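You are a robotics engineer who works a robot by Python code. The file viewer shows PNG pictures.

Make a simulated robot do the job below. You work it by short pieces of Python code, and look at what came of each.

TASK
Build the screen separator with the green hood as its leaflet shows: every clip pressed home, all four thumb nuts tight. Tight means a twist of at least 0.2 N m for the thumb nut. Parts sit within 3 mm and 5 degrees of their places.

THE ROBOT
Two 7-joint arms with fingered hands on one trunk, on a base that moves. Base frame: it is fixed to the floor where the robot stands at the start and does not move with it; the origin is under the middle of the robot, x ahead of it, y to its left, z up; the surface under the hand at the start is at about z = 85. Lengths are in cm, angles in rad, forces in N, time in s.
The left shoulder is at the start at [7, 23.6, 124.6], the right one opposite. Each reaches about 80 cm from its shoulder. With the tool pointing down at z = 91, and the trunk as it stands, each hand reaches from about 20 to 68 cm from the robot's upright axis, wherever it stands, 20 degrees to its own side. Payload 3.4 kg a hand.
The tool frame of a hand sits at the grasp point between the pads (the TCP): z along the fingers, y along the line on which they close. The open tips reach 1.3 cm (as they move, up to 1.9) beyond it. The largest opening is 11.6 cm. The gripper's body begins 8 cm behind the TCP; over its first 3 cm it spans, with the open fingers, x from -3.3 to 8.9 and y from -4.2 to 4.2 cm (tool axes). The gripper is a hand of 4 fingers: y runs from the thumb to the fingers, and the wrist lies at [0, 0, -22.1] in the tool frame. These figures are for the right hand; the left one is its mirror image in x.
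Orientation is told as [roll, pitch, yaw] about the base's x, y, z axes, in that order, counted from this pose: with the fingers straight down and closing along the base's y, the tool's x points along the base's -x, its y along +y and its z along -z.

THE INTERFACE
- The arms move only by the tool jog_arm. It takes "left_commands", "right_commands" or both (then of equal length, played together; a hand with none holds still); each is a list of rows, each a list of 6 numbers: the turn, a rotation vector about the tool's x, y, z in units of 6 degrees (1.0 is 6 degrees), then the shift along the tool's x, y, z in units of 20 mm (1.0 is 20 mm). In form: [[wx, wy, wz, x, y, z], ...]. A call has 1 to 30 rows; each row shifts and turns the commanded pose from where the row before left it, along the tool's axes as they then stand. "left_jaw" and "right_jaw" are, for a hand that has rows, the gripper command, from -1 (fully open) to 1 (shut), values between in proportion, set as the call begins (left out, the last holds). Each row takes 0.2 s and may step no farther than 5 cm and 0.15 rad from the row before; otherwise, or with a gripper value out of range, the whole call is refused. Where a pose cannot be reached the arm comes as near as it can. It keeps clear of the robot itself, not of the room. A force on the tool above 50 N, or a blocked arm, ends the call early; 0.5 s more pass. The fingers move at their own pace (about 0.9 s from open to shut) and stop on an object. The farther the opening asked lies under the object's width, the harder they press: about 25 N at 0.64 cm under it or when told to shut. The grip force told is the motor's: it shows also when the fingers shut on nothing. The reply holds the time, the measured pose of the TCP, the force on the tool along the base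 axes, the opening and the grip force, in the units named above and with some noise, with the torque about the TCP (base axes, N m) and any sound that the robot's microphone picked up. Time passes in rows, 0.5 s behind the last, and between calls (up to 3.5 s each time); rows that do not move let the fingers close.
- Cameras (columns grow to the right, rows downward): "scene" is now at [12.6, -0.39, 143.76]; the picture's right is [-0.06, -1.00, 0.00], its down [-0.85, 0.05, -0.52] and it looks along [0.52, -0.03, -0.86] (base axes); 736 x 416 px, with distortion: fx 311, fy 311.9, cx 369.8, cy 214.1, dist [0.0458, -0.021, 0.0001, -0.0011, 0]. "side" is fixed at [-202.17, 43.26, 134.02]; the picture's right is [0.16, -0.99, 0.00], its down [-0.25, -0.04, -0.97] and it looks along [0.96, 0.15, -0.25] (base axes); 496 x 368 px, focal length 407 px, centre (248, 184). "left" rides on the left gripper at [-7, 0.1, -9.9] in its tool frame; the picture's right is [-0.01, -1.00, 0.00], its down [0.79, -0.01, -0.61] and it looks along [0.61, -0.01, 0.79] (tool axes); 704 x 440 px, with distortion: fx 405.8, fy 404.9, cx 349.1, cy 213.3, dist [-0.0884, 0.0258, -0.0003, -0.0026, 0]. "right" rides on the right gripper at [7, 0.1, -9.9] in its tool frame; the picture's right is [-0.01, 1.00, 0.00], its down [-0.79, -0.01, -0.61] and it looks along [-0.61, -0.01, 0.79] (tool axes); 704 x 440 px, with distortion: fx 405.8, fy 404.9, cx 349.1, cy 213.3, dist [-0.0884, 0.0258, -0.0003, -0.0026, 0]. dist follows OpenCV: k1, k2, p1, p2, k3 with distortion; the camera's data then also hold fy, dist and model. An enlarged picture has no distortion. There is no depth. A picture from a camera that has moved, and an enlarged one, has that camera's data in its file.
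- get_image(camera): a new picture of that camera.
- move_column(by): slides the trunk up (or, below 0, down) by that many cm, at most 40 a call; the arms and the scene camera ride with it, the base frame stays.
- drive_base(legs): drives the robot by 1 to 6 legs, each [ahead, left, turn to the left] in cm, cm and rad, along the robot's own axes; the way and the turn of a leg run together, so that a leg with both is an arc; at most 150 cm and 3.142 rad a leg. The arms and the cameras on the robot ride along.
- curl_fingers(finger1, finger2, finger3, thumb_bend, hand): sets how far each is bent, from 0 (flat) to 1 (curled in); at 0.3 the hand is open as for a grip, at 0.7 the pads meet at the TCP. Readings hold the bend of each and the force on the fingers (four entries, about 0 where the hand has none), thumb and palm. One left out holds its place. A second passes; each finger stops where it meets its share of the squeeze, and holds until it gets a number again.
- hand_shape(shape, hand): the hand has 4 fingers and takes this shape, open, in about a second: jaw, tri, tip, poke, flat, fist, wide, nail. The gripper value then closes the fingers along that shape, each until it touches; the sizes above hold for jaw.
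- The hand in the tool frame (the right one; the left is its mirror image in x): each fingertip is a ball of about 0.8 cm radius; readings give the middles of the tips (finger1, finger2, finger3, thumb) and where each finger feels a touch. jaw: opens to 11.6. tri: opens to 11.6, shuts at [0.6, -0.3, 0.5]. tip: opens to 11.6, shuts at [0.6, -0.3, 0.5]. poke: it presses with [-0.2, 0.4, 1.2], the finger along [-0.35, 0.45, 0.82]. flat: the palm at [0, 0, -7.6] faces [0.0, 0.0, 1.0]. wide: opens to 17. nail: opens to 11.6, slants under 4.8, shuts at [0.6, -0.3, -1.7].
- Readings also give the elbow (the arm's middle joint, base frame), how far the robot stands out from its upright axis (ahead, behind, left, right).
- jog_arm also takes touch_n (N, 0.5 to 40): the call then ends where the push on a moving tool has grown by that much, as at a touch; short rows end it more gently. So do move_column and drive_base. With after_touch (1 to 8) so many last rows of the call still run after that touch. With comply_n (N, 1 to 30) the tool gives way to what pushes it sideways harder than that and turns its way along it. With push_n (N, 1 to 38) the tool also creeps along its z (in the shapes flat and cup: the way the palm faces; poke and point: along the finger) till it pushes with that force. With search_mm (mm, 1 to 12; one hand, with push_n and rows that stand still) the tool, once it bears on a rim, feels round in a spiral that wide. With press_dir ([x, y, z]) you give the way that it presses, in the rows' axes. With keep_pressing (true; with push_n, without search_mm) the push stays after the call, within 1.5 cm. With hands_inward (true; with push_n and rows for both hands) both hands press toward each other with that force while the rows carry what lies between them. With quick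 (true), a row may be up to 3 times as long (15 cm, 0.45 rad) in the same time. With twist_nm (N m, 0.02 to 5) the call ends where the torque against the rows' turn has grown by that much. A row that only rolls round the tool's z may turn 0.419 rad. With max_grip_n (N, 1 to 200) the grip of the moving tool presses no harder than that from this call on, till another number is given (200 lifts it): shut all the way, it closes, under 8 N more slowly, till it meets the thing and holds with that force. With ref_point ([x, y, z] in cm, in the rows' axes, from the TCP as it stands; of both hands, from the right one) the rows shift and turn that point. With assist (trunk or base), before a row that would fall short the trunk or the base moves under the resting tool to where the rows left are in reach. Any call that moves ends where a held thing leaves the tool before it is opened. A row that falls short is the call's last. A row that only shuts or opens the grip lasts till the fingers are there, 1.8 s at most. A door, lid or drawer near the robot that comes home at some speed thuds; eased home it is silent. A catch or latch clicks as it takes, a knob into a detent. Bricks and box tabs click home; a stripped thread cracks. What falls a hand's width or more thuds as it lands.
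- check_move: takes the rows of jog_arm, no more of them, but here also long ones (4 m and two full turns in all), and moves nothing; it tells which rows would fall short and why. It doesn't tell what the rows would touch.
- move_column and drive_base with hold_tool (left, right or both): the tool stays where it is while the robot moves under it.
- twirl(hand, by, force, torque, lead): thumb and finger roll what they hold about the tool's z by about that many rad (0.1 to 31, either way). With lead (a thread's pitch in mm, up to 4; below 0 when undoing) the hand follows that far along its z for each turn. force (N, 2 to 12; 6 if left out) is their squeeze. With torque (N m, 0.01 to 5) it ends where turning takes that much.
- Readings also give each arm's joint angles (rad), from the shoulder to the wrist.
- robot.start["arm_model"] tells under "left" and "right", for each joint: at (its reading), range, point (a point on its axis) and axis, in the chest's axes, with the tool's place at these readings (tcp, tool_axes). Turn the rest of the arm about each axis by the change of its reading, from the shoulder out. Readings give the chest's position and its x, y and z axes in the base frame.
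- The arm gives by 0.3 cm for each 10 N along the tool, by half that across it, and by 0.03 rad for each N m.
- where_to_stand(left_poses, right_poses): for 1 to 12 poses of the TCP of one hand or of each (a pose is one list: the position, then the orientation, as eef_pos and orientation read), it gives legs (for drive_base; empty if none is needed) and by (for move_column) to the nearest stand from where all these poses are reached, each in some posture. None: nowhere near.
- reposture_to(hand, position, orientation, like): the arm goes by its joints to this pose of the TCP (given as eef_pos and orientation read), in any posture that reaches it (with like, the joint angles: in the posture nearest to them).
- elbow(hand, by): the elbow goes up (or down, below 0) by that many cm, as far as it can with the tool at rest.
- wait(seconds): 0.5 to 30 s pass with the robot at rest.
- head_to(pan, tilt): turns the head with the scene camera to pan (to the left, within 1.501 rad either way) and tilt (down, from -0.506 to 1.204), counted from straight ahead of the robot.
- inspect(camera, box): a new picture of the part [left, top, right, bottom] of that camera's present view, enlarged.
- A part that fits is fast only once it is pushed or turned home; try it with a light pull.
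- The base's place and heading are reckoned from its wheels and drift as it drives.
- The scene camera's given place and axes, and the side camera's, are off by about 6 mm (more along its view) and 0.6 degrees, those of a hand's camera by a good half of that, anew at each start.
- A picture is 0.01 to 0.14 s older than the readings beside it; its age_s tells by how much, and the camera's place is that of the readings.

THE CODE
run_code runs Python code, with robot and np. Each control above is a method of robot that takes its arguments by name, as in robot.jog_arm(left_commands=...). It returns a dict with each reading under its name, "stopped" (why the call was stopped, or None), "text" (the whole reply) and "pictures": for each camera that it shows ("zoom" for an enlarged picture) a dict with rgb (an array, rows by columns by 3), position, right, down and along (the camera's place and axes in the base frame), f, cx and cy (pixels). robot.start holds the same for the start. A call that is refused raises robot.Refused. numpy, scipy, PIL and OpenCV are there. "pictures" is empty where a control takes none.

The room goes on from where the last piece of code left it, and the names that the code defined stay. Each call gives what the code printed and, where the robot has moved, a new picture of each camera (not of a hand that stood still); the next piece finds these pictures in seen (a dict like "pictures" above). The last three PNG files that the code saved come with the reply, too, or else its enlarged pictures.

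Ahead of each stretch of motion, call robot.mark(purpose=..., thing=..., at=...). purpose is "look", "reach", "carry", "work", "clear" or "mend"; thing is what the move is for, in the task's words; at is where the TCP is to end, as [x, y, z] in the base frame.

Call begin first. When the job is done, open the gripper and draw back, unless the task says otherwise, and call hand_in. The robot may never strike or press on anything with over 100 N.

Request:
begin()

```text
The code runs in /workdir/runs/start0.
time: 0.0
left_eef_pos: [40.87, 5.15, 117.73]
left_orientation: [0.0, -0.001, -0.002]
left_force: [-0.7, -0.2, -0.4]
left_moment: [0.02, 0.01, 0.01]
left_opening: 11.58
left_gripper_force: 0.1
left_shape: jaw
left_bend: [0.3, 0.3, 0.3, 0.3]
left_finger forces: [0.1, 0.0, 0.0, 0.0, 0.1, 0.1]
left_fingertips: [[-1.87, 6.6, 0.51], [1.93, 6.58, 0.46], [1.81, -6.67, 0.43], [-1.9, -6.61, 0.46]]
left_joint angles: [1.705, 0.431, -1.239, 1.768, -1.367, 1.922, -0.178]
left_elbow: [32.93, 32.72, 129.03]
right_eef_pos: [60.84, -23.59, 100.06]
right_orientation: [0.001, 0.002, 0.0]
right_force: [-0.3, 0.1, -0.6]
right_moment: [-0.02, 0.01, 0.01]
right_opening: 11.61
right_gripper_force: 0.1
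right_shape: jaw
right_bend: [0.3, 0.3, 0.3, 0.3]
right_finger forces: [0.1, 0.1, 0.1, 0.1, 0.0, 0.0]
right_fingertips: [[1.9, 6.62, 0.46], [-1.93, 6.66, 0.5], [-1.87, -6.59, 0.42], [1.95, -6.57, 0.43]]
right_joint angles: [1.178, -0.4, 0.815, 0.997, 2.217, 1.82, 1.199]
right_elbow: [31.86, -15.1, 116.59]
trunk travel left (down, up): [-75.3, 18.7]
robot x, y, heading: [0.27, 0.21, -0.002]
stands out: [65.4, 26.3, 39.2, 31.2]
chest position: [0.49, 0.01, 124.65]
chest axes: [[1.0, 0.0, -0.0034], [0.0, 1.0, -0.0001], [0.0034, 0.0001, 1.0]]
head pan, tilt: [-0.058, 1.023]
at 0 s; pictures: scene, right, left, side
```

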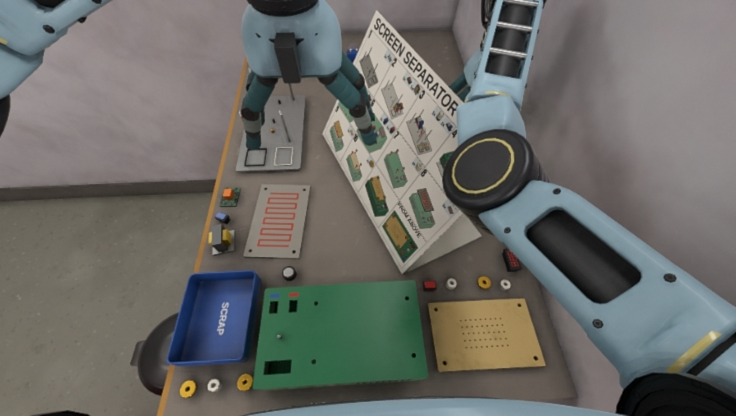

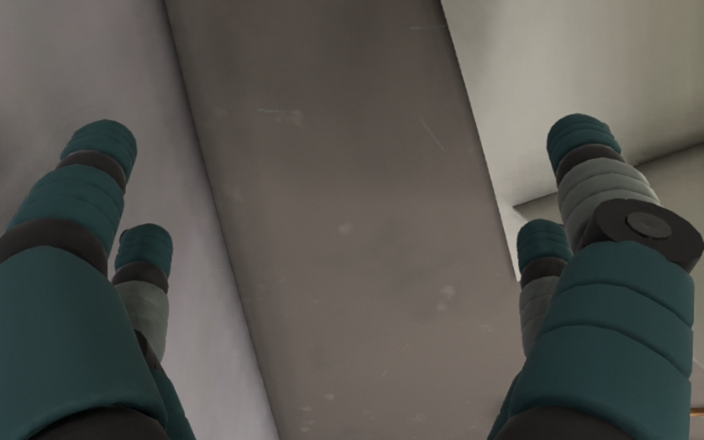

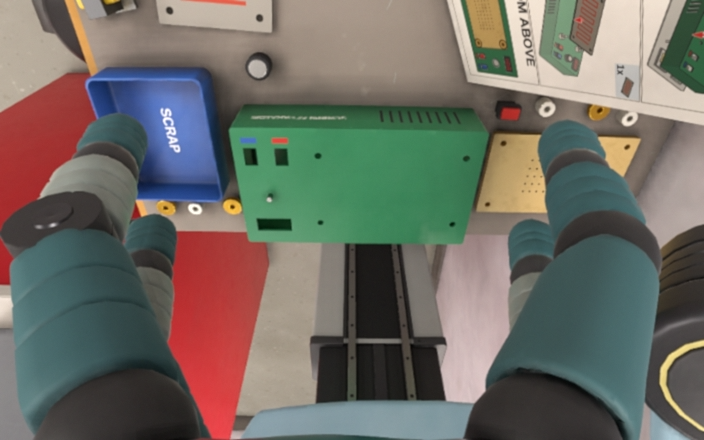

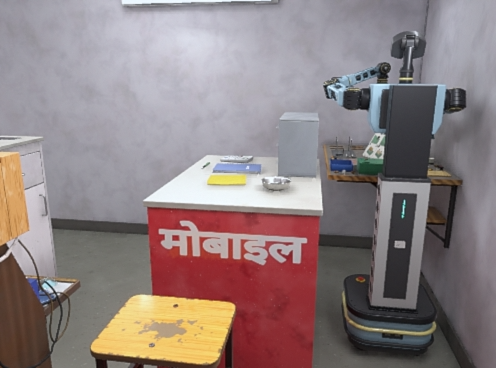

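```python
from PIL import Image
import cv2, json
def sv(p,name):
    Image.fromarray(np.asarray(p['rgb']).astype(np.uint8)).save(name)
def insp(cam,box,name=None):
    r=robot.inspect(camera=cam,box=box)
    p=r['pictures']['zoom']
    if name: sv(p,name)
    return p
p=insp('scene',[315,5,485,135],'a.png'); print(p['rgb'].shape,{k:v for k,v in p.items() if k!='rgb'})
p=insp('scene',[315,100,485,275],'b.png')
p=insp('scene',[200,80,330,290],'c.png')
print(robot.start.keys())
print(robot.start['arm_model'])
print({k:v for k,v in robot.start['pictures']['scene'].items() if k!='rgb'})
```

```text
(416, 736, 3) {'position': array([ 12.6 ,  -0.39, 143.76]), 'right': array([-5.720e-02, -9.984e-01,  3.000e-04]), 'down': array([-0.8543,  0.0488, -0.5174]), 'along': array([ 0.5166, -0.0299, -0.8557]), 'f': 1019.3, 'cx': 269.7, 'cy': 672.5, 'age_s': 0.023}
dict_keys(['stopped', 'text', 'time', 'left_eef_pos', 'left_orientation', 'left_force', 'left_moment', 'left_opening', 'left_gripper_force', 'left_shape', 'left_bend', 'left_finger forces', 'left_fingertips', 'left_joint angles', 'left_elbow', 'right_eef_pos', 'right_orientation', 'right_force', 'right_moment', 'right_opening', 'right_gripper_force', 'right_shape', 'right_bend', 'right_finger forces', 'right_fingertips', 'right_joint angles', 'right_elbow', 'trunk travel left (down, up)', 'robot x, y, heading', 'stands out', 'chest position', 'chest axes', 'head pan, tilt', 'pictures', 'arm_model'])
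{'left': {'at': [1.70554, 0.43022, -1.23901, 1.76715, -1.36729, 1.92231, -0.17767], 'range': [[-1.15192, 2.96706], [-0.40143, 2.56563], [-2.56563, 2.56563], [0.03491, 2.51327], [-2.86234, 2.86234], [-2.00713, 2.00713], [-3.00197, 3.00197]], 'point': [[6.58, 16.91, 0.03], [6.58, 23.6, 0.03], [13.96, 27.02, 1.06], [32.19, 32.54, 4.54], [36.5, 24.26, 8.45], [39.88, 5.18, 15.58], [39.91, 5.18, 10.08]], 'axis': [[0.0, -1.0, -0.0001], [-0.1376, -0.0001, 0.9905], [-0.9002, -0.4171, -0.1251], [0.2647, -0.2959, -0.9178], [-0.1635, 0.9242, -0.3452], [0.9843, 0.1767, 0.0067], [-0.0067, -0.0003, 1.0]], 'slides': [False, False, False, False, False, False, False], 'tcp': [40.03, 5.19, -6.57], 'tool_axes': [[-1.0, 0.0001, -0.0067], [0.0001, 1.0, 0.0003], [0.0067, 0.0003, -1.0]]}, 'right': {'at': [1.1788, -0.39898, 0.81559, 0.99571, 2.2157, 1.82073, 1.19922], 'range': [[-1.15192, 2.96706], [-0.40143, 2.56563], [-2.56563, 2.56563], [0.03491, 2.51327], [-2.86234, 2.86234], [-2.00713, 2.00713], [-3.00197, 3.00197]], 'point': [[6.58, -16.93, 0.03], [6.58, -23.62, 0.03], [13.57, -20.44, -2.84], [31.4, -14.92, -8.01], [41.39, -16.36, -7.22], [59.99, -23.62, -2.01], [60.02, -23.62, -7.51]], 'axis': [[0.0, -1.0, -0.0001], [-0.3789, 0.0001, -0.9254], [0.8528, 0.3884, -0.3491], [-0.0295, -0.6316, -0.7748], [0.9014, -0.3518, 0.2524], [0.363, 0.9318, 0.0025], [0.0058, 0.0004, -1.0]], 'slides': [False, False, False, False, False, False, False], 'tcp': [60.12, -23.61, -24.15], 'tool_axes': [[-1.0, -0.0001, -0.0058], [-0.0001, 1.0, 0.0004], [0.0058, 0.0004, -1.0]]}}
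{'position': array([ 12.6 ,  -0.39, 143.76]), 'right': array([-5.720e-02, -9.984e-01,  3.000e-04]), 'down': array([-0.8543,  0.0488, -0.5174]), 'along': array([ 0.5166, -0.0299, -0.8557]), 'f': 311.0, 'cx': 369.8, 'cy': 214.1, 'fy': 311.9, 'dist': array([ 0.0458, -0.021 ,  0.0001, -0.0011,  0.    ]), 'model': 'radial', 'age_s': 0.023}
at 0 s; pictures: a.png, b.png, c.png
```

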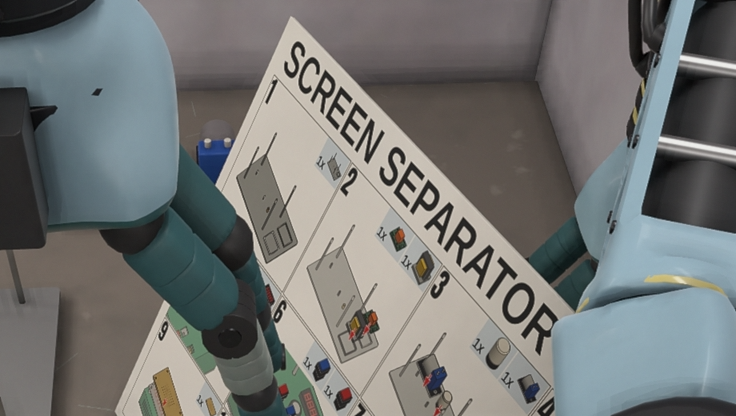

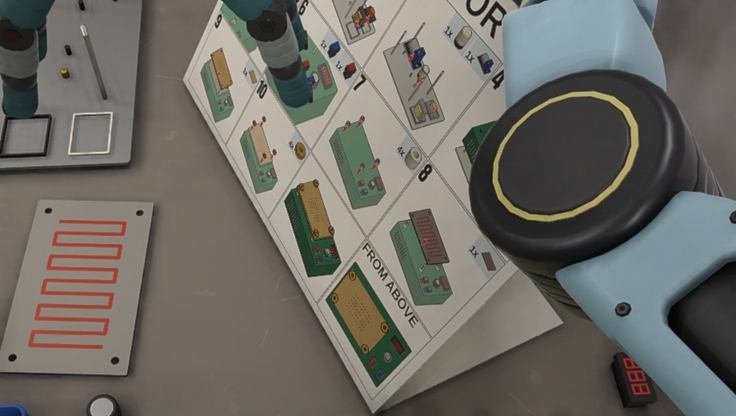

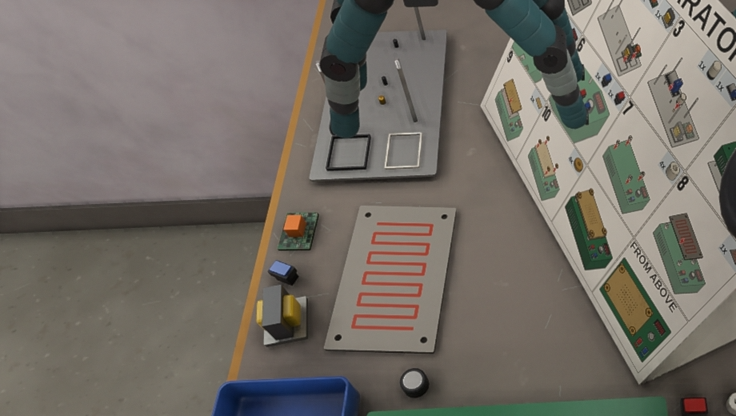

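```python
def ray(p,u,v):
    f=p['f']; fy=p.get('fy',f)
    if 'dist' in p and p['dist'] is not None and np.any(p['dist']):
        K=np.array([[f,0,p['cx']],[0,fy,p['cy']],[0,0,1.]])
        xy=cv2.undistortPoints(np.array([[[u,v]]],float),K,np.array(p['dist'],float))[0,0]
    else: xy=np.array([(u-p['cx'])/f,(v-p['cy'])/fy])
    d=np.array(p['along'])+xy[0]*np.array(p['right'])+xy[1]*np.array(p['down'])
    return np.array(p['position'],float),d/np.linalg.norm(d)
def onz(p,u,v,z):
    o,d=ray(p,u,v); return o+d*(z-o[2])/d[2]
def proj(p,X):
    X=np.atleast_2d(np.array(X,float))-np.array(p['position'])
    R=np.array([p['right'],p['down'],p['along']])
    C=X@R.T
    x=C[:,0]/C[:,2]; y=C[:,1]/C[:,2]
    if 'dist' in p and p['dist'] is not None:
        k1,k2,p1,p2,k3=p['dist']; r2=x*x+y*y
        k=1+k1*r2+k2*r2*r2+k3*r2**3
        x,y=x*k+2*p1*x*y+p2*(r2+2*x*x), y*k+p1*(r2+2*y*y)+2*p2*x*y
    return np.stack([x*p['f']+p['cx'],y*p.get('fy',p['f'])+p['cy']],1)
def tri(obs):
    A=np.zeros((3,3));b=np.zeros(3)
    for p,u,v in obs:
        o,d=ray(p,u,v);M=np.eye(3)-np.outer(d,d);A+=M;b+=M@o
    X=np.linalg.solve(A,b)
    return X,[np.round(proj(p,X)[0]-[u,v],1) for p,u,v in obs]
S0=robot.start['pictures']['scene']
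for n,(u,v) in dict(bl=(323,133),br=(403,272),back=(481,237),hoodNL=(254,389),hoodNR=(427,378),plNL=(237,169),plNR=(301,168),plFR=(304,97),tblNL=(159,415),tblFL=(247,55),tblFR=(453,32),tblNR=(577,400)).items():
    print(n,onz(S0,u,v,85).round(1))
insp('scene',[320,90,443,160],'a.png');insp('scene',[340,150,463,220],'b.png');insp('scene',[360,200,483,270],'c.png')
```

```text
bl [73.4  8.3 85. ]
br [34.3 -8.3 85. ]
back [ 41.1 -25.5  85. ]
hoodNL [16.  18.3 85. ]
hoodNR [ 15.9 -10.1  85. ]
plNL [62.5 28.6 85. ]
plNR [62.  13.4 85. ]
plFR [87.6 13.9 85. ]
tblNL [13.5 32.4 85. ]
tblFL [108.   32.5  85. ]
tblFR [117.2 -34.3  85. ]
tblNR [ 11.6 -33.6  85. ]
at 0 s; pictures: a.png, b.png, c.png
```

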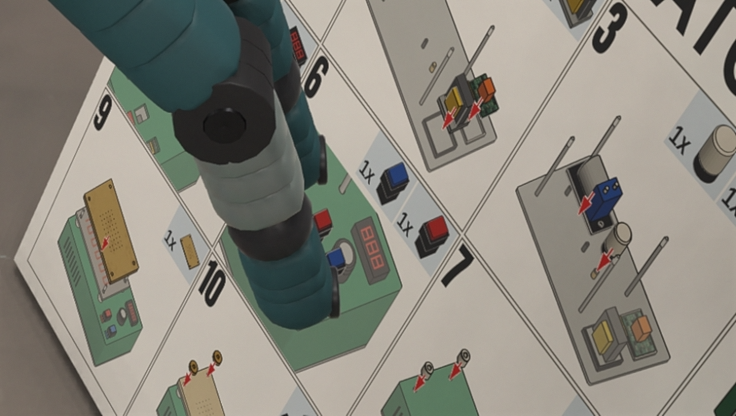

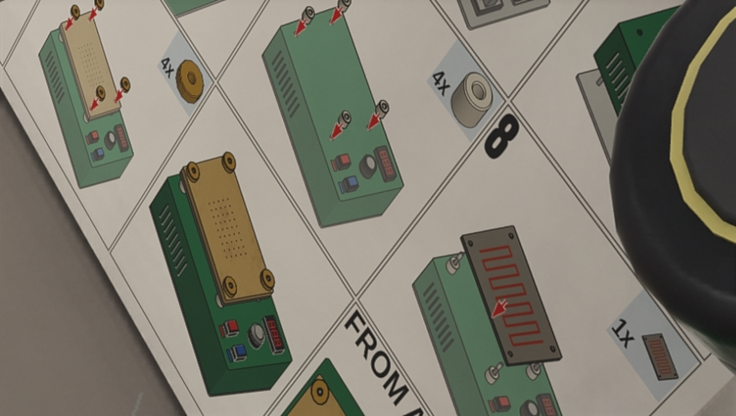

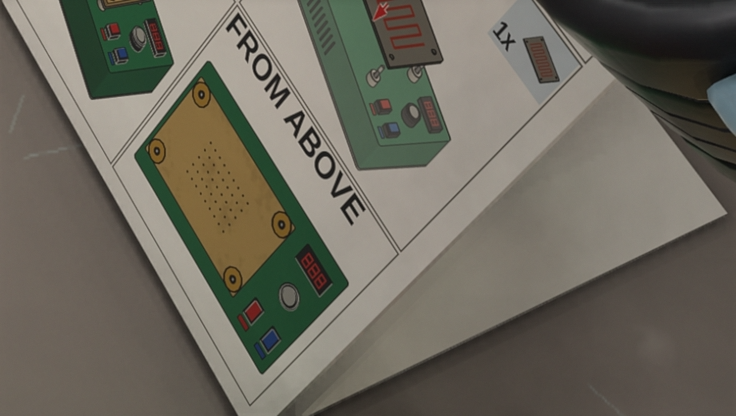

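```python
insp('scene',[195,180,318,270],'a.png');insp('scene',[160,340,283,410],'b.png');insp('scene',[410,240,533,310],'c.png')
```

```text
at 0 s; pictures: a.png, b.png, c.png
```

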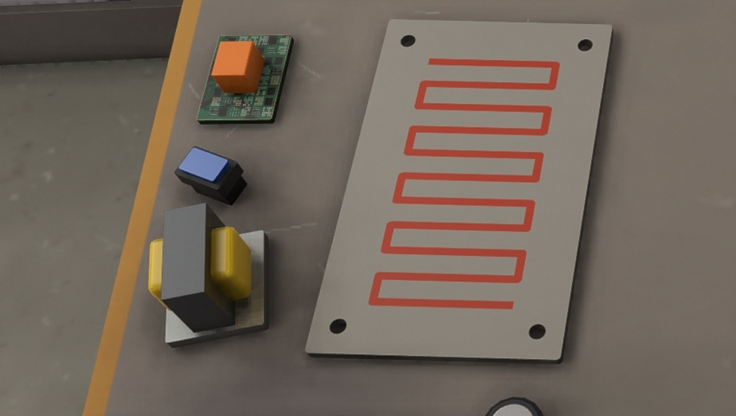

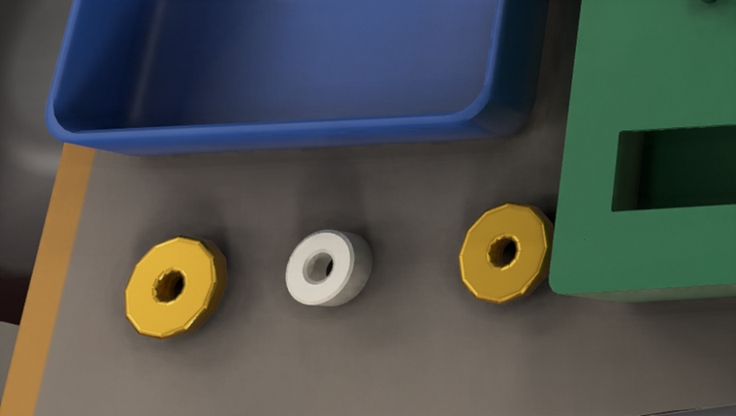

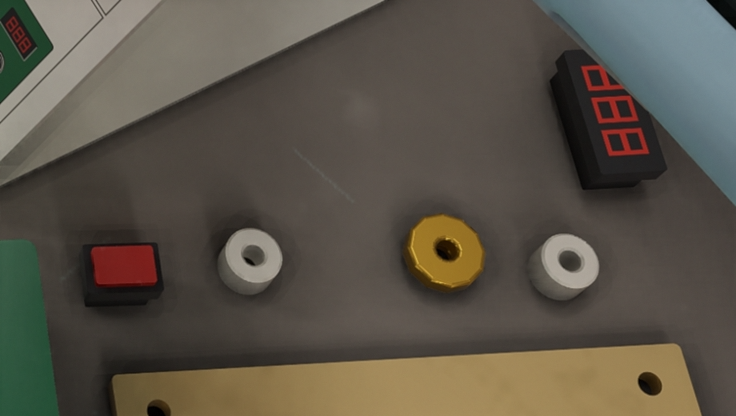

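```python
insp('scene',[225,85,320,180],'a.png');insp('left',[220,90,380,250],'b.png');insp('left',[440,0,704,165],'c.png')
```

```text
at 0 s; pictures: a.png, b.png, c.png
```

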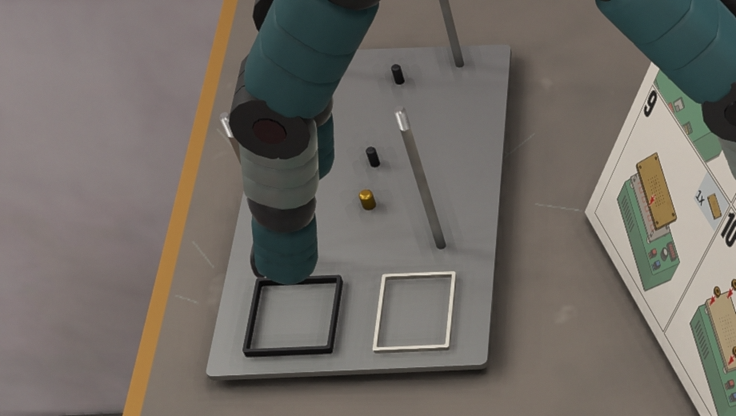

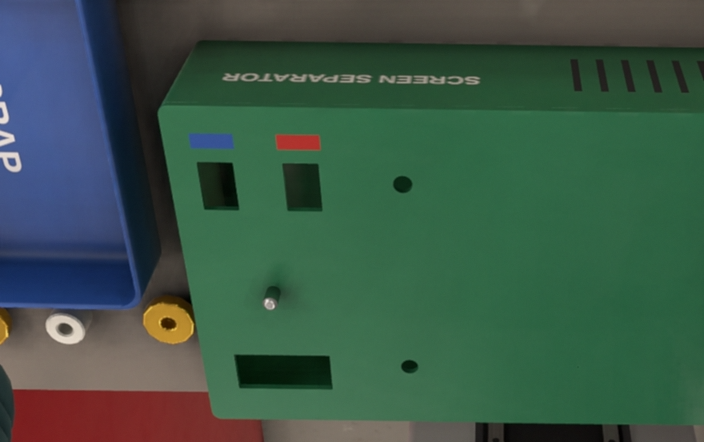

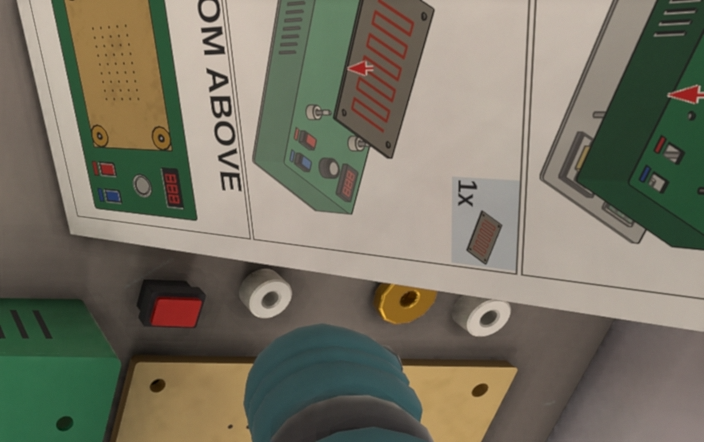

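```python
L0=robot.start['pictures']['left']
print({k:v for k,v in L0.items() if k!='rgb'})
for n,a,b in [('hood hole1',(316,303),(318,155.5)),('hood hole2',(314,361.5),(320.5,222.5)),('hood hole3',(407,297.5),(466,158.5)),('hood hole4',(414,355.5),(452,224.5)),('knob',(289,272),(258,68)),('heater hole',(296,252.5),(260,18)),('leaf br',(403,272),(467,81)),('nut',(188,388),(165,208)),('gold hole',(438,309),(504,143))]:
    print(n,tri([(S0,*a),(L0,*b)]))
for z in (105,110,112,115): print(onz(S0,376,11,z))
insp('side',[310,120,470,210],'a.png');insp('scene',[325,10,448,80],'b.png');insp('scene',[350,60,473,130],'c.png')
```

```text
{'position': array([ 47.82,   5.34, 127.67]), 'right': array([ 0.01  , -1.    ,  0.0022]), 'down': array([-0.7952, -0.0066,  0.6063]), 'along': array([-0.6062, -0.0078, -0.7953]), 'f': 405.8, 'cx': 349.1, 'cy': 213.3, 'fy': 404.9, 'dist': array([-0.0884,  0.0258, -0.0003, -0.0026,  0.    ]), 'model': 'radial', 'age_s': 0.054}
hood hole1 (array([27.48135151,  7.99672818, 91.22859727]), [array([-1.4,  0.1]), array([ 2.2, -0.3])])
hood hole2 (array([18.68204991,  8.00665708, 91.16437446]), [array([-1.7,  0.2]), array([ 2.2, -0.4])])
hood hole3 (array([27.39747879, -7.28381871, 91.37323592]), [array([-1.6,  0.5]), array([ 2.8, -0.3])])
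hood hole4 (array([18.54914267, -7.2890217 , 91.25788114]), [array([-1.8,  0.6]), array([ 2.5, -0.2])])
knob (array([34.99804857, 14.04476092, 86.74952115]), [array([-1.2,  0. ]), array([ 2.2, -0.3])])
heater hole (array([39.538266  , 13.40119924, 85.57947077]), [array([-1.8,  0. ]), array([ 3.7, -0.4])])
leaf br (array([33.7814402 , -7.67098662, 86.18119981]), [array([-2.1,  0.7]), array([ 4.2, -0.5])])
nut (array([16.83137267, 28.53740552, 86.08872399]), [array([-1.2, -0. ]), array([ 1.3, -0.3])])
gold hole (array([ 26.50362798, -13.33069639,  85.98178487]), [array([-1.8,  0.7]), array([ 3.3, -0.3])])
[ 91.29886712  -6.40316161 105.        ]
[ 81.14679448  -5.62746997 110.        ]
[ 77.08596542  -5.31719331 112.        ]
[ 70.99472184  -4.85177833 115.        ]
at 0 s; pictures: a.png, b.png, c.png
```

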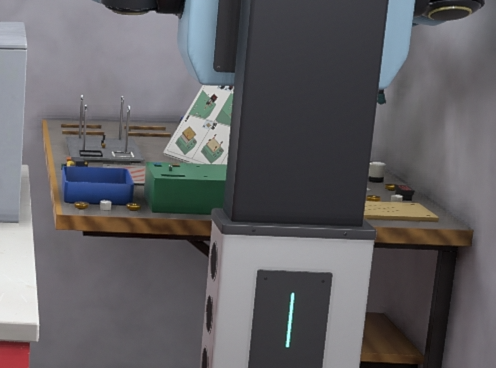

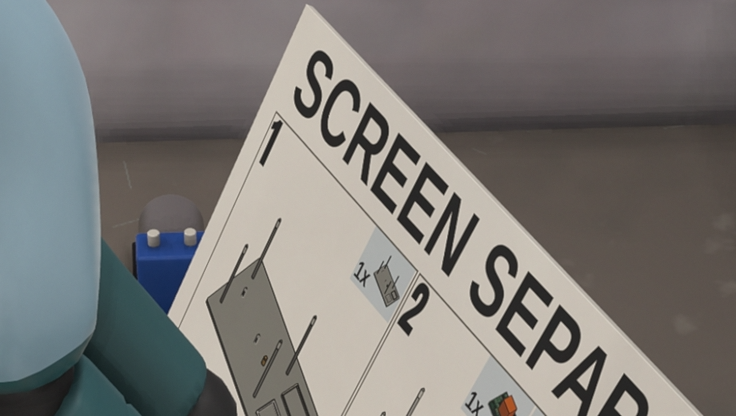

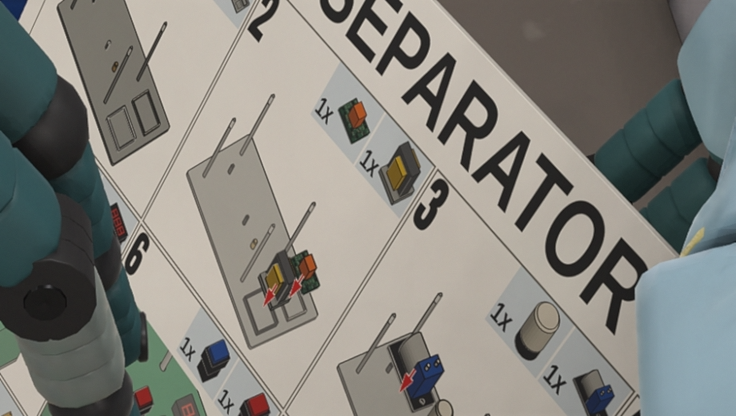

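```python
SD=robot.start['pictures']['side']
for z in (80,85,90):
    print(z,[onz(SD,u,v,z).round(0) for u,v in [(322,211),(144,201),(207,155),(318,158)]])
robot.mark(purpose='look',thing='floor beside the table',at=[40.9,5.2,117.7])
r=robot.head_to(pan=1.15,tilt=0.95)
print(r['text'])
```

```text
80 [array([-38.,  38.,  80.]), array([-36., 117.,  80.]), array([ 78., 118.,  80.]), array([79., 39., 80.])]
85 [array([-53.,  39.,  85.]), array([-51., 110.,  85.]), array([ 52., 111.,  85.]), array([53., 39., 85.])]
90 [array([-68.,  39.,  90.]), array([-67., 104.,  90.]), array([ 26., 104.,  90.]), array([27., 40., 90.])]
time: 1.8
left_eef_pos: [40.83, 5.18, 117.74]
left_orientation: [0.0, 0.001, -0.002]
left_force: [0.3, -0.3, 0.1]
left_moment: [-0.01, 0.01, 0.0]
left_opening: 11.58
left_gripper_force: 0.0
left_shape: jaw
left_bend: [0.3, 0.3, 0.3, 0.3]
left_finger forces: [0.0, 0.0, 0.0, 0.0, 0.1, 0.0]
left_fingertips: [[-1.87, 6.6, 0.51], [1.93, 6.58, 0.46], [1.81, -6.67, 0.43], [-1.9, -6.61, 0.46]]
left_joint angles: [1.705, 0.431, -1.239, 1.768, -1.367, 1.923, -0.178]
left_elbow: [32.93, 32.72, 129.03]
right_eef_pos: [60.8, -23.56, 100.09]
right_orientation: [0.001, 0.002, 0.0]
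right_force: [-0.2, -0.5, -0.6]
right_moment: [0.0, 0.04, -0.02]
right_opening: 11.61
right_gripper_force: 0.0
right_shape: jaw
right_bend: [0.3, 0.3, 0.3, 0.3]
right_finger forces: [0.0, 0.1, 0.1, 0.1, 0.0, 0.0]
right_fingertips: [[1.9, 6.62, 0.46], [-1.93, 6.66, 0.5], [-1.87, -6.59, 0.42], [1.95, -6.57, 0.43]]
right_joint angles: [1.178, -0.4, 0.815, 0.997, 2.215, 1.822, 1.199]
right_elbow: [31.86, -15.1, 116.59]
trunk travel left (down, up): [-75.3, 18.7]
robot x, y, heading: [0.27, 0.21, -0.002]
stands out: [65.4, 26.3, 39.2, 31.1]
chest position: [0.49, 0.02, 124.65]
chest axes: [[1.0, 0.0, -0.0034], [0.0, 1.0, -0.0001], [0.0034, 0.0001, 1.0]]
head pan, tilt: [1.15, 0.951]
at 2 s; pictures: scene, side
```

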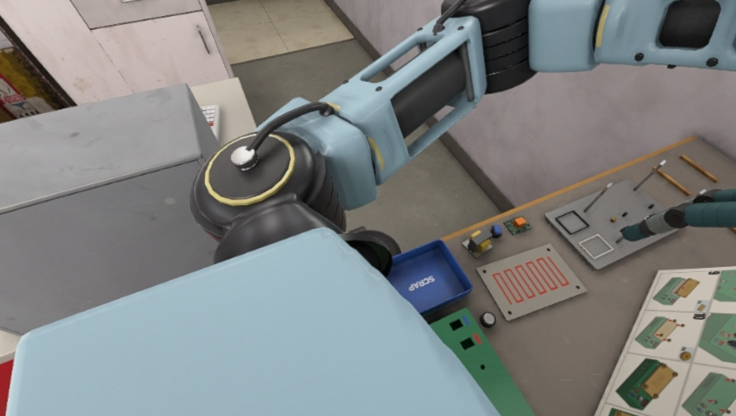

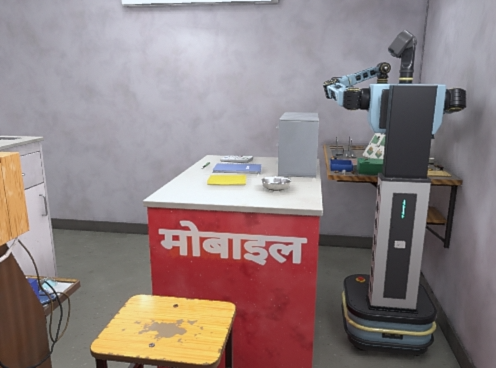

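```python
S1=seen['scene']
print({k:v for k,v in S1.items() if k!='rgb'})
pa=insp('scene',[530,140,736,280],'a.png');pb=insp('scene',[600,260,736,416],'b.png');pc=insp('scene',[300,190,500,330],'c.png')
for n,(u,v) in dict(cornFL=(238,78),).items():
    for z in (85,90): print(n,onz(S1,u,v,z))
print('floor wall',onz(S1,510,205,0),onz(S1,360,40,0),onz(S1,385,245,0),onz(S1,385,245,30))
print('table corner',onz(S1,695,137,85))
for P in ([85,17,95,0,0,0],[85,25,95,0,0,0],[98,10,88,0,0,0],[98,10,88,0,-0.8,0]):
    r=robot.where_to_stand(left_poses=[P]); print(P,r['text'])
```

```text
{'position': array([  8.59,   6.97, 144.31]), 'right': array([ 0.9129, -0.4083, -0.003 ]), 'down': array([-0.3342, -0.743 , -0.5799]), 'along': array([ 0.2345,  0.5304, -0.8147]), 'f': 311.0, 'cx': 369.8, 'cy': 214.1, 'fy': 311.9, 'dist': array([ 0.0458, -0.021 ,  0.0001, -0.0011,  0.    ]), 'model': 'radial', 'age_s': 0.032}
cornFL [  8.30383642 114.26864584  85.        ]
cornFL [  8.32796081 105.22306787  90.        ]
floor wall [126.47960308  73.61986576   0.        ] [122.56337789 284.90622589   0.        ] [49.291297   79.24735598  0.        ] [40.83007526 64.22191991 30.        ]
table corner [117.9970653   32.54056046  85.        ]
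[85, 17, 95, 0, 0, 0] legs: [[67.5, 37.5, 0.0], [0.0, 0.0, -1.047]]
by: 0.0
[85, 25, 95, 0, 0, 0] legs: [[75.0, 45.0, 0.0], [0.0, 0.0, -0.524]]
by: 10.0
[98, 10, 88, 0, 0, 0] legs: [[67.5, 37.5, 0.0], [0.0, 0.0, -1.047]]
by: 0.0
[98, 10, 88, 0, -0.8, 0] legs: [[67.5, 37.5, 0.0], [0.0, 0.0, -1.047]]
by: 0.0
at 2 s; pictures: scene, side, a.png, b.png, c.png
```

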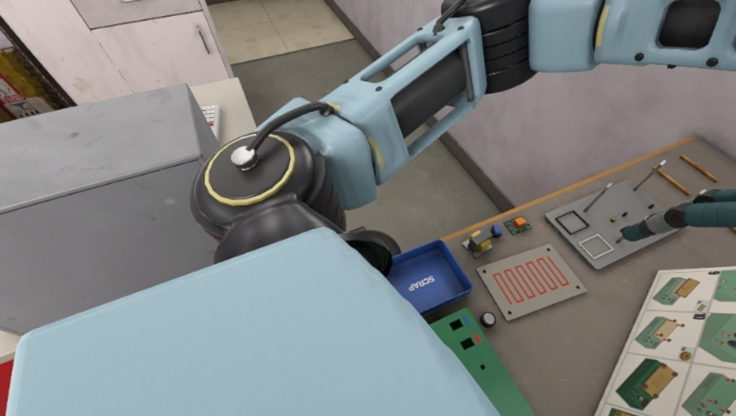

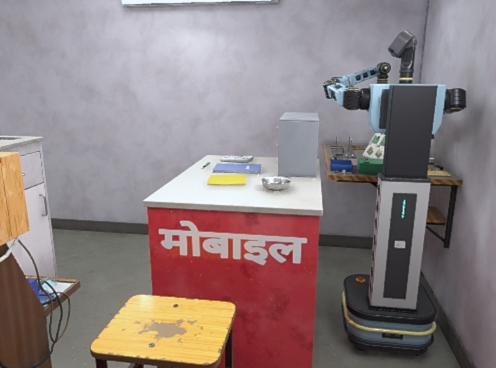

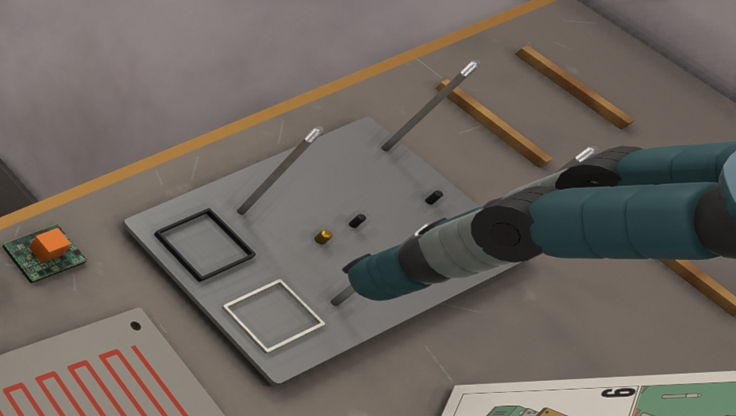

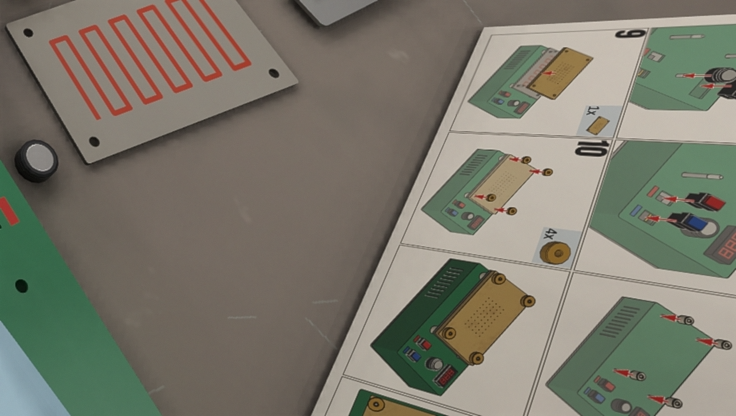

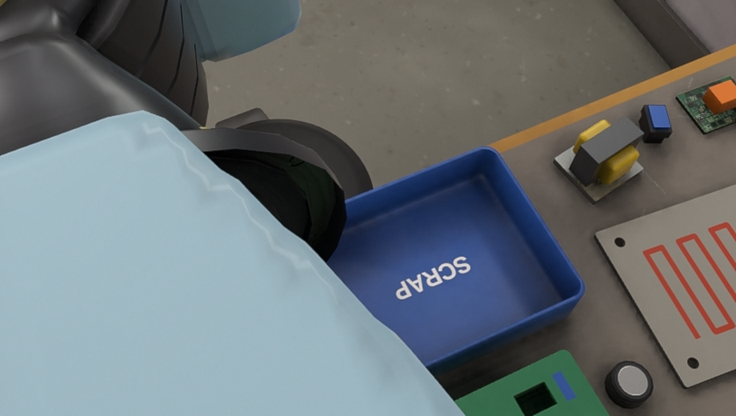

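```python
print('pump',[onz(S0,352,52,z).round(1) for z in (86,88,90)])
pa=insp('side',[320,150,480,360],'a.png');pb=insp('left',[200,220,560,440],'b.png');pc=insp('side',[0,100,330,368],'c.png')
for x in (70,73,76,79,82):
    r=robot.where_to_stand(left_poses=[[x,17,95,0,0,0]]); print(x,r['text'].replace('\n',' '))
for y in (0,-15):
  for x in (70,76,82):
    r=robot.where_to_stand(left_poses=[[x,y,95,0,0,0]]); print(x,y,r['text'].replace('\n',' '))
for pit in (-0.8,-1.0,-1.2,-1.4):
  for x in (90,95,100):
    r=robot.where_to_stand(left_poses=[[x,4,89,0,pit,0]]); print(x,pit,r['text'].replace('\n',' '))
```

```text
pump [array([106.5,  -0.3,  86. ]), array([103.3,  -0.3,  88. ]), array([100. ,  -0.3,  90. ])]
70 legs: [[7.5, 0.0, 0.0], [0.0, 0.0, -0.524]] by: 0.0
73 legs: [[7.5, 0.0, 0.0], [0.0, 0.0, -0.524]] by: -10.0
76 legs: [[7.5, 0.0, 0.0], [0.0, 0.0, -0.524]] by: -10.0
79 legs: [[7.5, 0.0, 0.0], [0.0, 0.0, -0.524]] by: 0.0
82 legs: [[67.5, 37.5, 0.0], [0.0, 0.0, -1.047]] by: 0.0
70 0 legs: [[0.0, 0.0, -1.047]] by: -10.0
76 0 legs: [[7.5, 0.0, 0.0], [0.0, 0.0, -0.524]] by: 0.0
82 0 legs: [[67.5, 37.5, 0.0], [0.0, 0.0, -1.047]] by: 0.0
70 -15 legs: [[0.0, 0.0, -1.047]] by: -10.0
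76 -15 legs: [[60.0, 30.0, 0.0], [0.0, 0.0, -1.571]] by: 0.0
82 -15 legs: [[60.0, 30.0, 0.0], [0.0, 0.0, -1.571]] by: 0.0
90 -0.8 legs: [[7.5, 0.0, 0.0], [0.0, 0.0, -0.524]] by: -10.0
95 -0.8 legs: [[67.5, 37.5, 0.0], [0.0, 0.0, -1.047]] by: 0.0
100 -0.8 legs: [[67.5, 37.5, 0.0], [0.0, 0.0, -1.047]] by: 0.0
90 -1.0 legs: [[7.5, 0.0, 0.0], [0.0, 0.0, -0.524]] by: -10.0
95 -1.0 legs: [[7.5, 0.0, 0.0], [0.0, 0.0, -0.524]] by: -10.0
100 -1.0 legs: [[67.5, 37.5, 0.0], [0.0, 0.0, -1.047]] by: -10.0
90 -1.2 legs: [[7.5, 0.0, 0.0], [0.0, 0.0, -0.524]] by: -10.0
95 -1.2 legs: [[7.5, 0.0, 0.0], [0.0, 0.0, -0.524]] by: -10.0
100 -1.2 legs: [[67.5, 37.5, 0.0], [0.0, 0.0, -1.047]] by: -10.0
90 -1.4 legs: [[7.5, 0.0, 0.0], [0.0, 0.0, -0.524]] by: -10.0
95 -1.4 legs: [[7.5, 0.0, 0.0], [0.0, 0.0, -0.524]] by: -10.0
100 -1.4 legs: [[67.5, 37.5, 0.0], [0.0, 0.0, -1.047]] by: -10.0
at 2 s; pictures: scene, side, a.png, b.png, c.png
```

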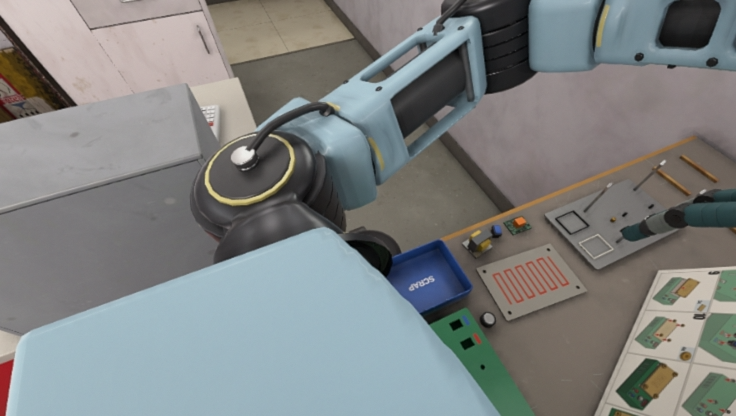

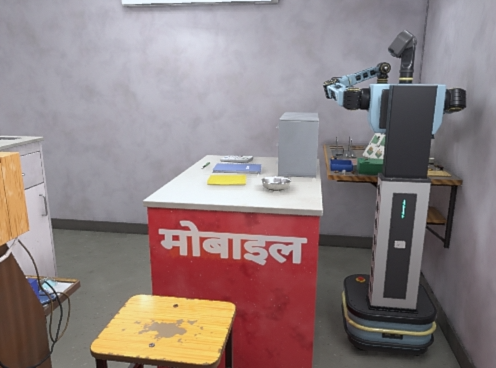

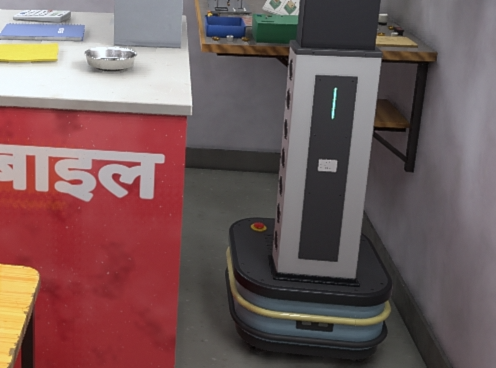

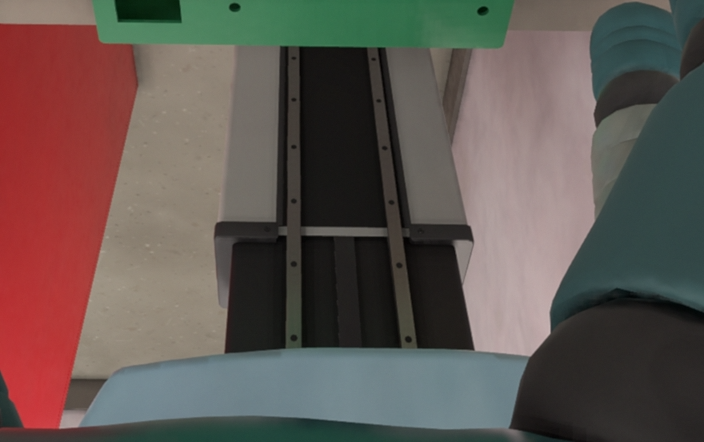

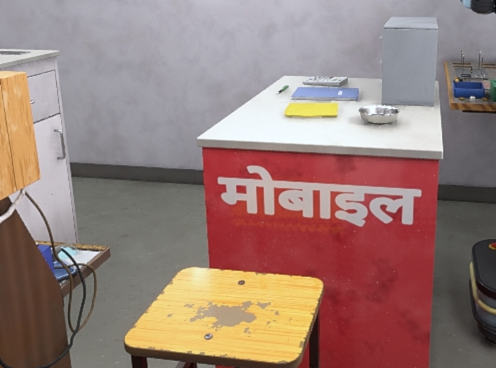

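```python
print('cap FL',tri([(pb,216,226),(pa,289,43)]))
X,_=tri([(pb,216,226),(pa,289,43)])
z=X[2]
print('cap FR',onz(pb,472,230,z),'cap RL',onz(pa,298,51,z),'cap RR',onz(pa,382,51,z))
for z in (18,22,26): print(z,'base top',[onz(pa,u,v,z).round(1) for u,v in [(229,240),(252,218),(368,225),(391,290),(370,305),(260,298),(240,280)]])
print('wall floor',onz(pa,454,368,0),onz(pa,364,225,0),onz(pa,230,168,0))
print('counter far-left',tri([(S1,238,78),(SD,207,155)]))
print('table near edge',onz(S0,159,415,85.2),onz(S0,577,401,85.2),onz(L0,200,230,85.2),onz(L0,600,234,85.2))
print('stool',[onz(SD,u,v,58).round(0) for u,v in [(130,296),(235,303),(224,366),(90,347)]])
print('cab',onz(S1,205,10,95),onz(S1,232,75,0),onz(SD,55,250,0))
```

```text
cap FL (array([-6.16785907, 11.19194705, 89.26652545]), [array([-5.8, -0.9]), array([ 1.9, -0. ])])
cap FR [ -6.69162318 -10.75452678  89.26652545] cap RL [-15.18563883  10.72208136  89.26652545] cap RR [-11.77090317 -10.81517541  89.26652545]
18 base top [array([14.1, 22.1, 18. ]), array([31.1, 13.2, 18. ]), array([ 32. , -25.3,  18. ]), array([ -8.1, -21.9,  18. ]), array([-16.8, -14.1,  18. ]), array([-18.1,  15.7,  18. ]), array([-9.6, 20.5, 18. ])]
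22 base top [array([ 6.6, 22.9, 22. ]), array([23. , 14.2, 22. ]), array([ 23.9, -23. ,  22. ]), array([-14.8, -19.7,  22. ]), array([-23.2, -12.1,  22. ]), array([-24.5,  16.7,  22. ]), array([-16.2,  21.3,  22. ])]
26 base top [array([-0.8, 23.6, 26. ]), array([15. , 15.3, 26. ]), array([ 15.9, -20.6,  26. ]), array([-21.5, -17.4,  26. ]), array([-29.6, -10.1,  26. ]), array([-30.8,  17.6,  26. ]), array([-22.9,  22.1,  26. ])]
wall floor [-16.02120211 -38.43582996   0.        ] [ 68.09343706 -34.40368339   0.        ] [117.12349997  13.77618822   0.        ]
counter far-left (array([ 8.34526687, 99.06899668, 93.42619394]), [array([-0. , -0.1]), array([0., 0.])])
table near edge [13.47573688 32.33781218 85.2       ] [ 11.49666717 -33.39815102  85.2       ] [12.38945831 25.32096899 85.2       ] [ 12.020537   -30.92594343  85.2       ]
stool [array([-79., 106.,  58.]), array([-78.,  68.,  58.]), array([-110.,   65.,   58.]), array([-108.,  105.,   58.])]
cab [  5.90545683 142.79042524  95.        ] [  4.27624471 274.27533976   0.        ] [ 72.27163235 243.63798278   0.        ]
at 2 s; pictures: none, as the robot has not moved
```

```python
from scipy.spatial.transform import Rotation as Rot
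from scipy.optimize import least_squares
np.set_printoptions(precision=2,suppress=True,linewidth=160)
R0=np.diag([-1.,1,-1])
def RPY(r,p,y): return Rot.from_euler('xyz',[r,p,y]).as_matrix()@R0
def toRPY(R): return Rot.from_matrix(R@R0.T).as_euler('xyz')
AM=robot.start['arm_model']
def fk(h,q):
    m=AM[h]; R=np.eye(3); t=np.zeros(3); pts=[]
    for i in range(7):
        a=np.array(m['axis'][i]);a=a/np.linalg.norm(a); p=np.array(m['point'][i])
        pts.append(R@p+t)
        Ri=Rot.from_rotvec(a*(q[i]-m['at'][i])).as_matrix()
        t=R@(p-Ri@p)+t; R=R@Ri
    Rt=np.array(m['tool_axes']).T
    return R@np.array(m['tcp'])+t, R@Rt, pts
def chest(r): return np.array(r['chest position']),np.array(r['chest axes']).T
ST=r if 'chest position' in r else robot.start
c,Rc=chest(robot.start)
for h in ('left','right'):
    p,R,pts=fk(h,robot.start[h+'_joint angles']); print(c+Rc@p,toRPY(Rc@R),c+Rc@pts[3],c+Rc@pts[5])
print(robot.check_move(left_commands=[[0,0,2,0,5,0]])['text'])
print(robot.check_move(right_commands=[[0,0,0,0,0,-10],[0,0,0,10,0,0]])['text'])
for n,(u,v) in dict(h1=(261,184),h2=(310,185),h3=(298,258),h4=(244,257)).items(): print(n,onz(S0,u,v,85.6))
```

```text
[ 40.48   5.21 117.92] [-0. -0. -0.] [ 32.69  32.57 129.06] [ 40.42   5.21 140.07]
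[ 60.54 -23.55 100.29] [ 0. -0.  0.] [ 31.85 -14.88 116.52] [ 60.46 -23.58 122.43]
every row is in reach
left fingertips at the last pose, as now bent (base frame): [[43.9, 21.3, 117.3], [40.2, 22.1, 117.3], [37.5, 9.1, 117.3], [41.2, 8.4, 117.3]]
right hand would fall short: row 2 (row 2: joint 2, 6 at its end (1 is at the shoulder); short by 18.4 cm and 0.0 rad; another posture of the arm reaches the last pose; with assist the robot looks for a place from which the rows are in reach)
right fingertips at the last pose, as now bent (base frame): [[38.7, -17.0, 119.6], [42.5, -17.0, 119.6], [42.5, -30.2, 119.6], [38.7, -30.2, 119.6]]
h1 [57.21 22.14 85.6 ]
h2 [56.32 10.92 85.6 ]
h3 [38.28 12.55 85.6 ]
h4 [39.16 23.28 85.6 ]
at 2 s; pictures: scene, side
```

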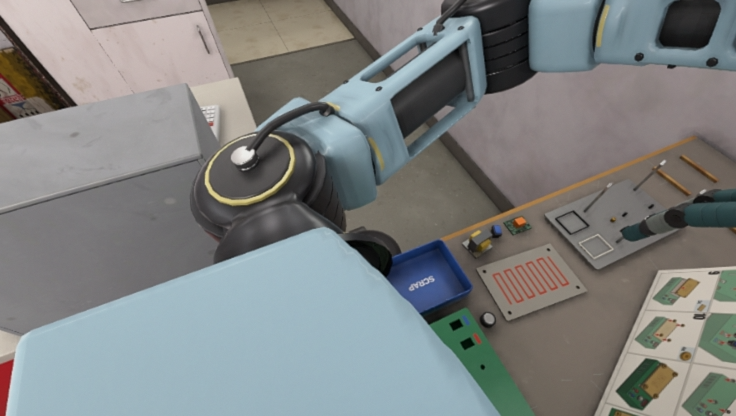

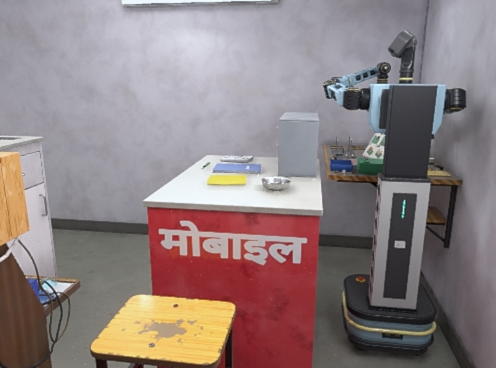

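```python
robot.mark(purpose='look',thing='leaflet and parts',at=[40.9,5.2,117.7])
r=robot.head_to(pan=0.45,tilt=1.0)
S2=r['pictures']['scene'] if 'scene' in r['pictures'] else robot.get_image(camera='scene')['pictures']['scene']
print({k:v for k,v in S2.items() if k!='rgb'})
```

```text
{'position': array([ 12.05,   3.2 , 143.94]), 'right': array([ 0.44, -0.9 , -0.  ]), 'down': array([-0.76, -0.37, -0.54]), 'along': array([ 0.48,  0.24, -0.84]), 'f': 311.0, 'cx': 369.8, 'cy': 214.1, 'fy': 311.9, 'dist': array([ 0.05, -0.02,  0.  , -0.  ,  0.  ]), 'model': 'radial', 'age_s': 0.043}
at 3 s; pictures: scene, side
```

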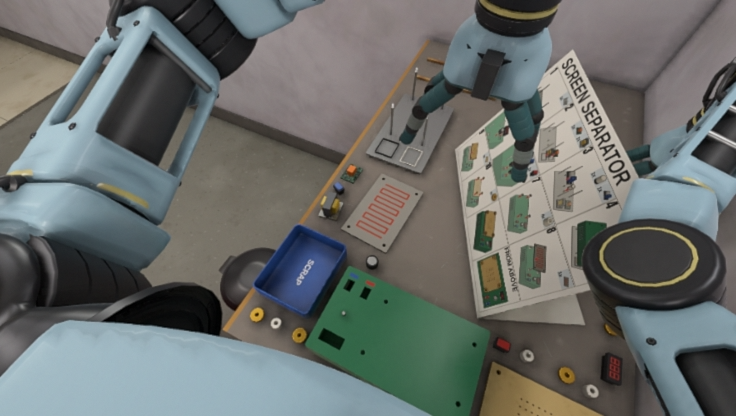

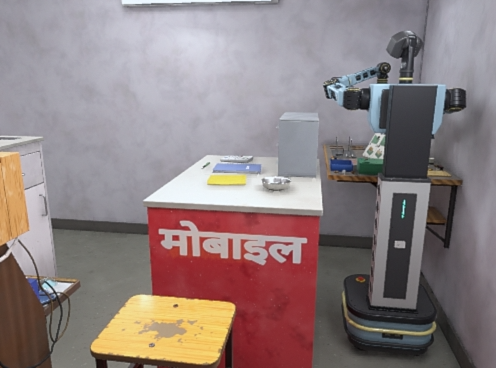

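```python
def mosaic_views(cam,x0,y0,x1,y1,w=None,h=None):
    if w is None: w,h=(123,69.5) if cam=='scene' else (118,73.7)
    out=[]
    nx=max(1,int(np.ceil((x1-x0-w)/(w*0.85)))+1); ny=max(1,int(np.ceil((y1-y0-h)/(h*0.85)))+1)
    for yy in np.linspace(y0,max(y0,y1-h),ny):
        for xx in np.linspace(x0,max(x0,x1-w),nx):
            out.append(insp(cam,[int(xx),int(yy),int(xx+w),int(yy+h)]))
    return out
def rectify(views,O,U,V,w,h,res):
    # O top-left, U,V unit vectors, w,h cm, res px/cm
    W,H=int(w*res),int(h*res)
    uu,vv=np.meshgrid((np.arange(W)+.5)/res,(np.arange(H)+.5)/res)
    X=np.array(O)+uu[...,None]*np.array(U)+vv[...,None]*np.array(V)
    acc=np.zeros((H,W,3));wt=np.zeros((H,W))
    for p in views:
        m=proj(p,X.reshape(-1,3)).reshape(H,W,2).astype(np.float32)
        ih,iw=p['rgb'].shape[:2]
        d=np.clip(np.minimum(np.minimum(m[...,0],iw-1-m[...,0]),np.minimum(m[...,1],ih-1-m[...,1])),0,30)
        im=cv2.remap(np.asarray(p['rgb']),m[...,0],m[...,1],cv2.INTER_CUBIC)
        acc+=im*d[...,None];wt+=d
    return (acc/np.maximum(wt,1e-6)[...,None]).clip(0,255).astype(np.uint8)
V2=mosaic_views('scene',450,45,650,325)
A=onz(S2,455,150,85.3);B=onz(S2,476,318,85.3)
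print(A,B)
T,e=tri([(S2,573,49),(S0,376,11)]);print(T,e)
# apex from perpendicularity
U=(B-A)/np.linalg.norm(B-A)
o,d=ray(S2,573,49); T=o+d*((A-o)@U)/(d@U); print(T,np.linalg.norm(T-A),np.linalg.norm(B-A))
Vv=(A-T)/np.linalg.norm(A-T)
im=rectify(V2,T,U,Vv,np.linalg.norm(B-A),np.linalg.norm(T-A),36)
Image.fromarray(im).save('a.png')
insp('scene',[560,290,683,410],'b.png');insp('scene',[350,60,473,180],'c.png')
LEAF=dict(A=A,B=B,T=T,U=U,V=Vv)
```

```text
[72.8   8.45 85.3 ] [33.99 -7.71 85.3 ]
[ 77.28  -5.31 112.05] [array([-0.3,  0.9]), array([-0.1, -0.8])]
[ 78.6   -5.46 111.56] 30.27922886473468 42.043500388890955
at 3 s; pictures: a.png, b.png, c.png
```

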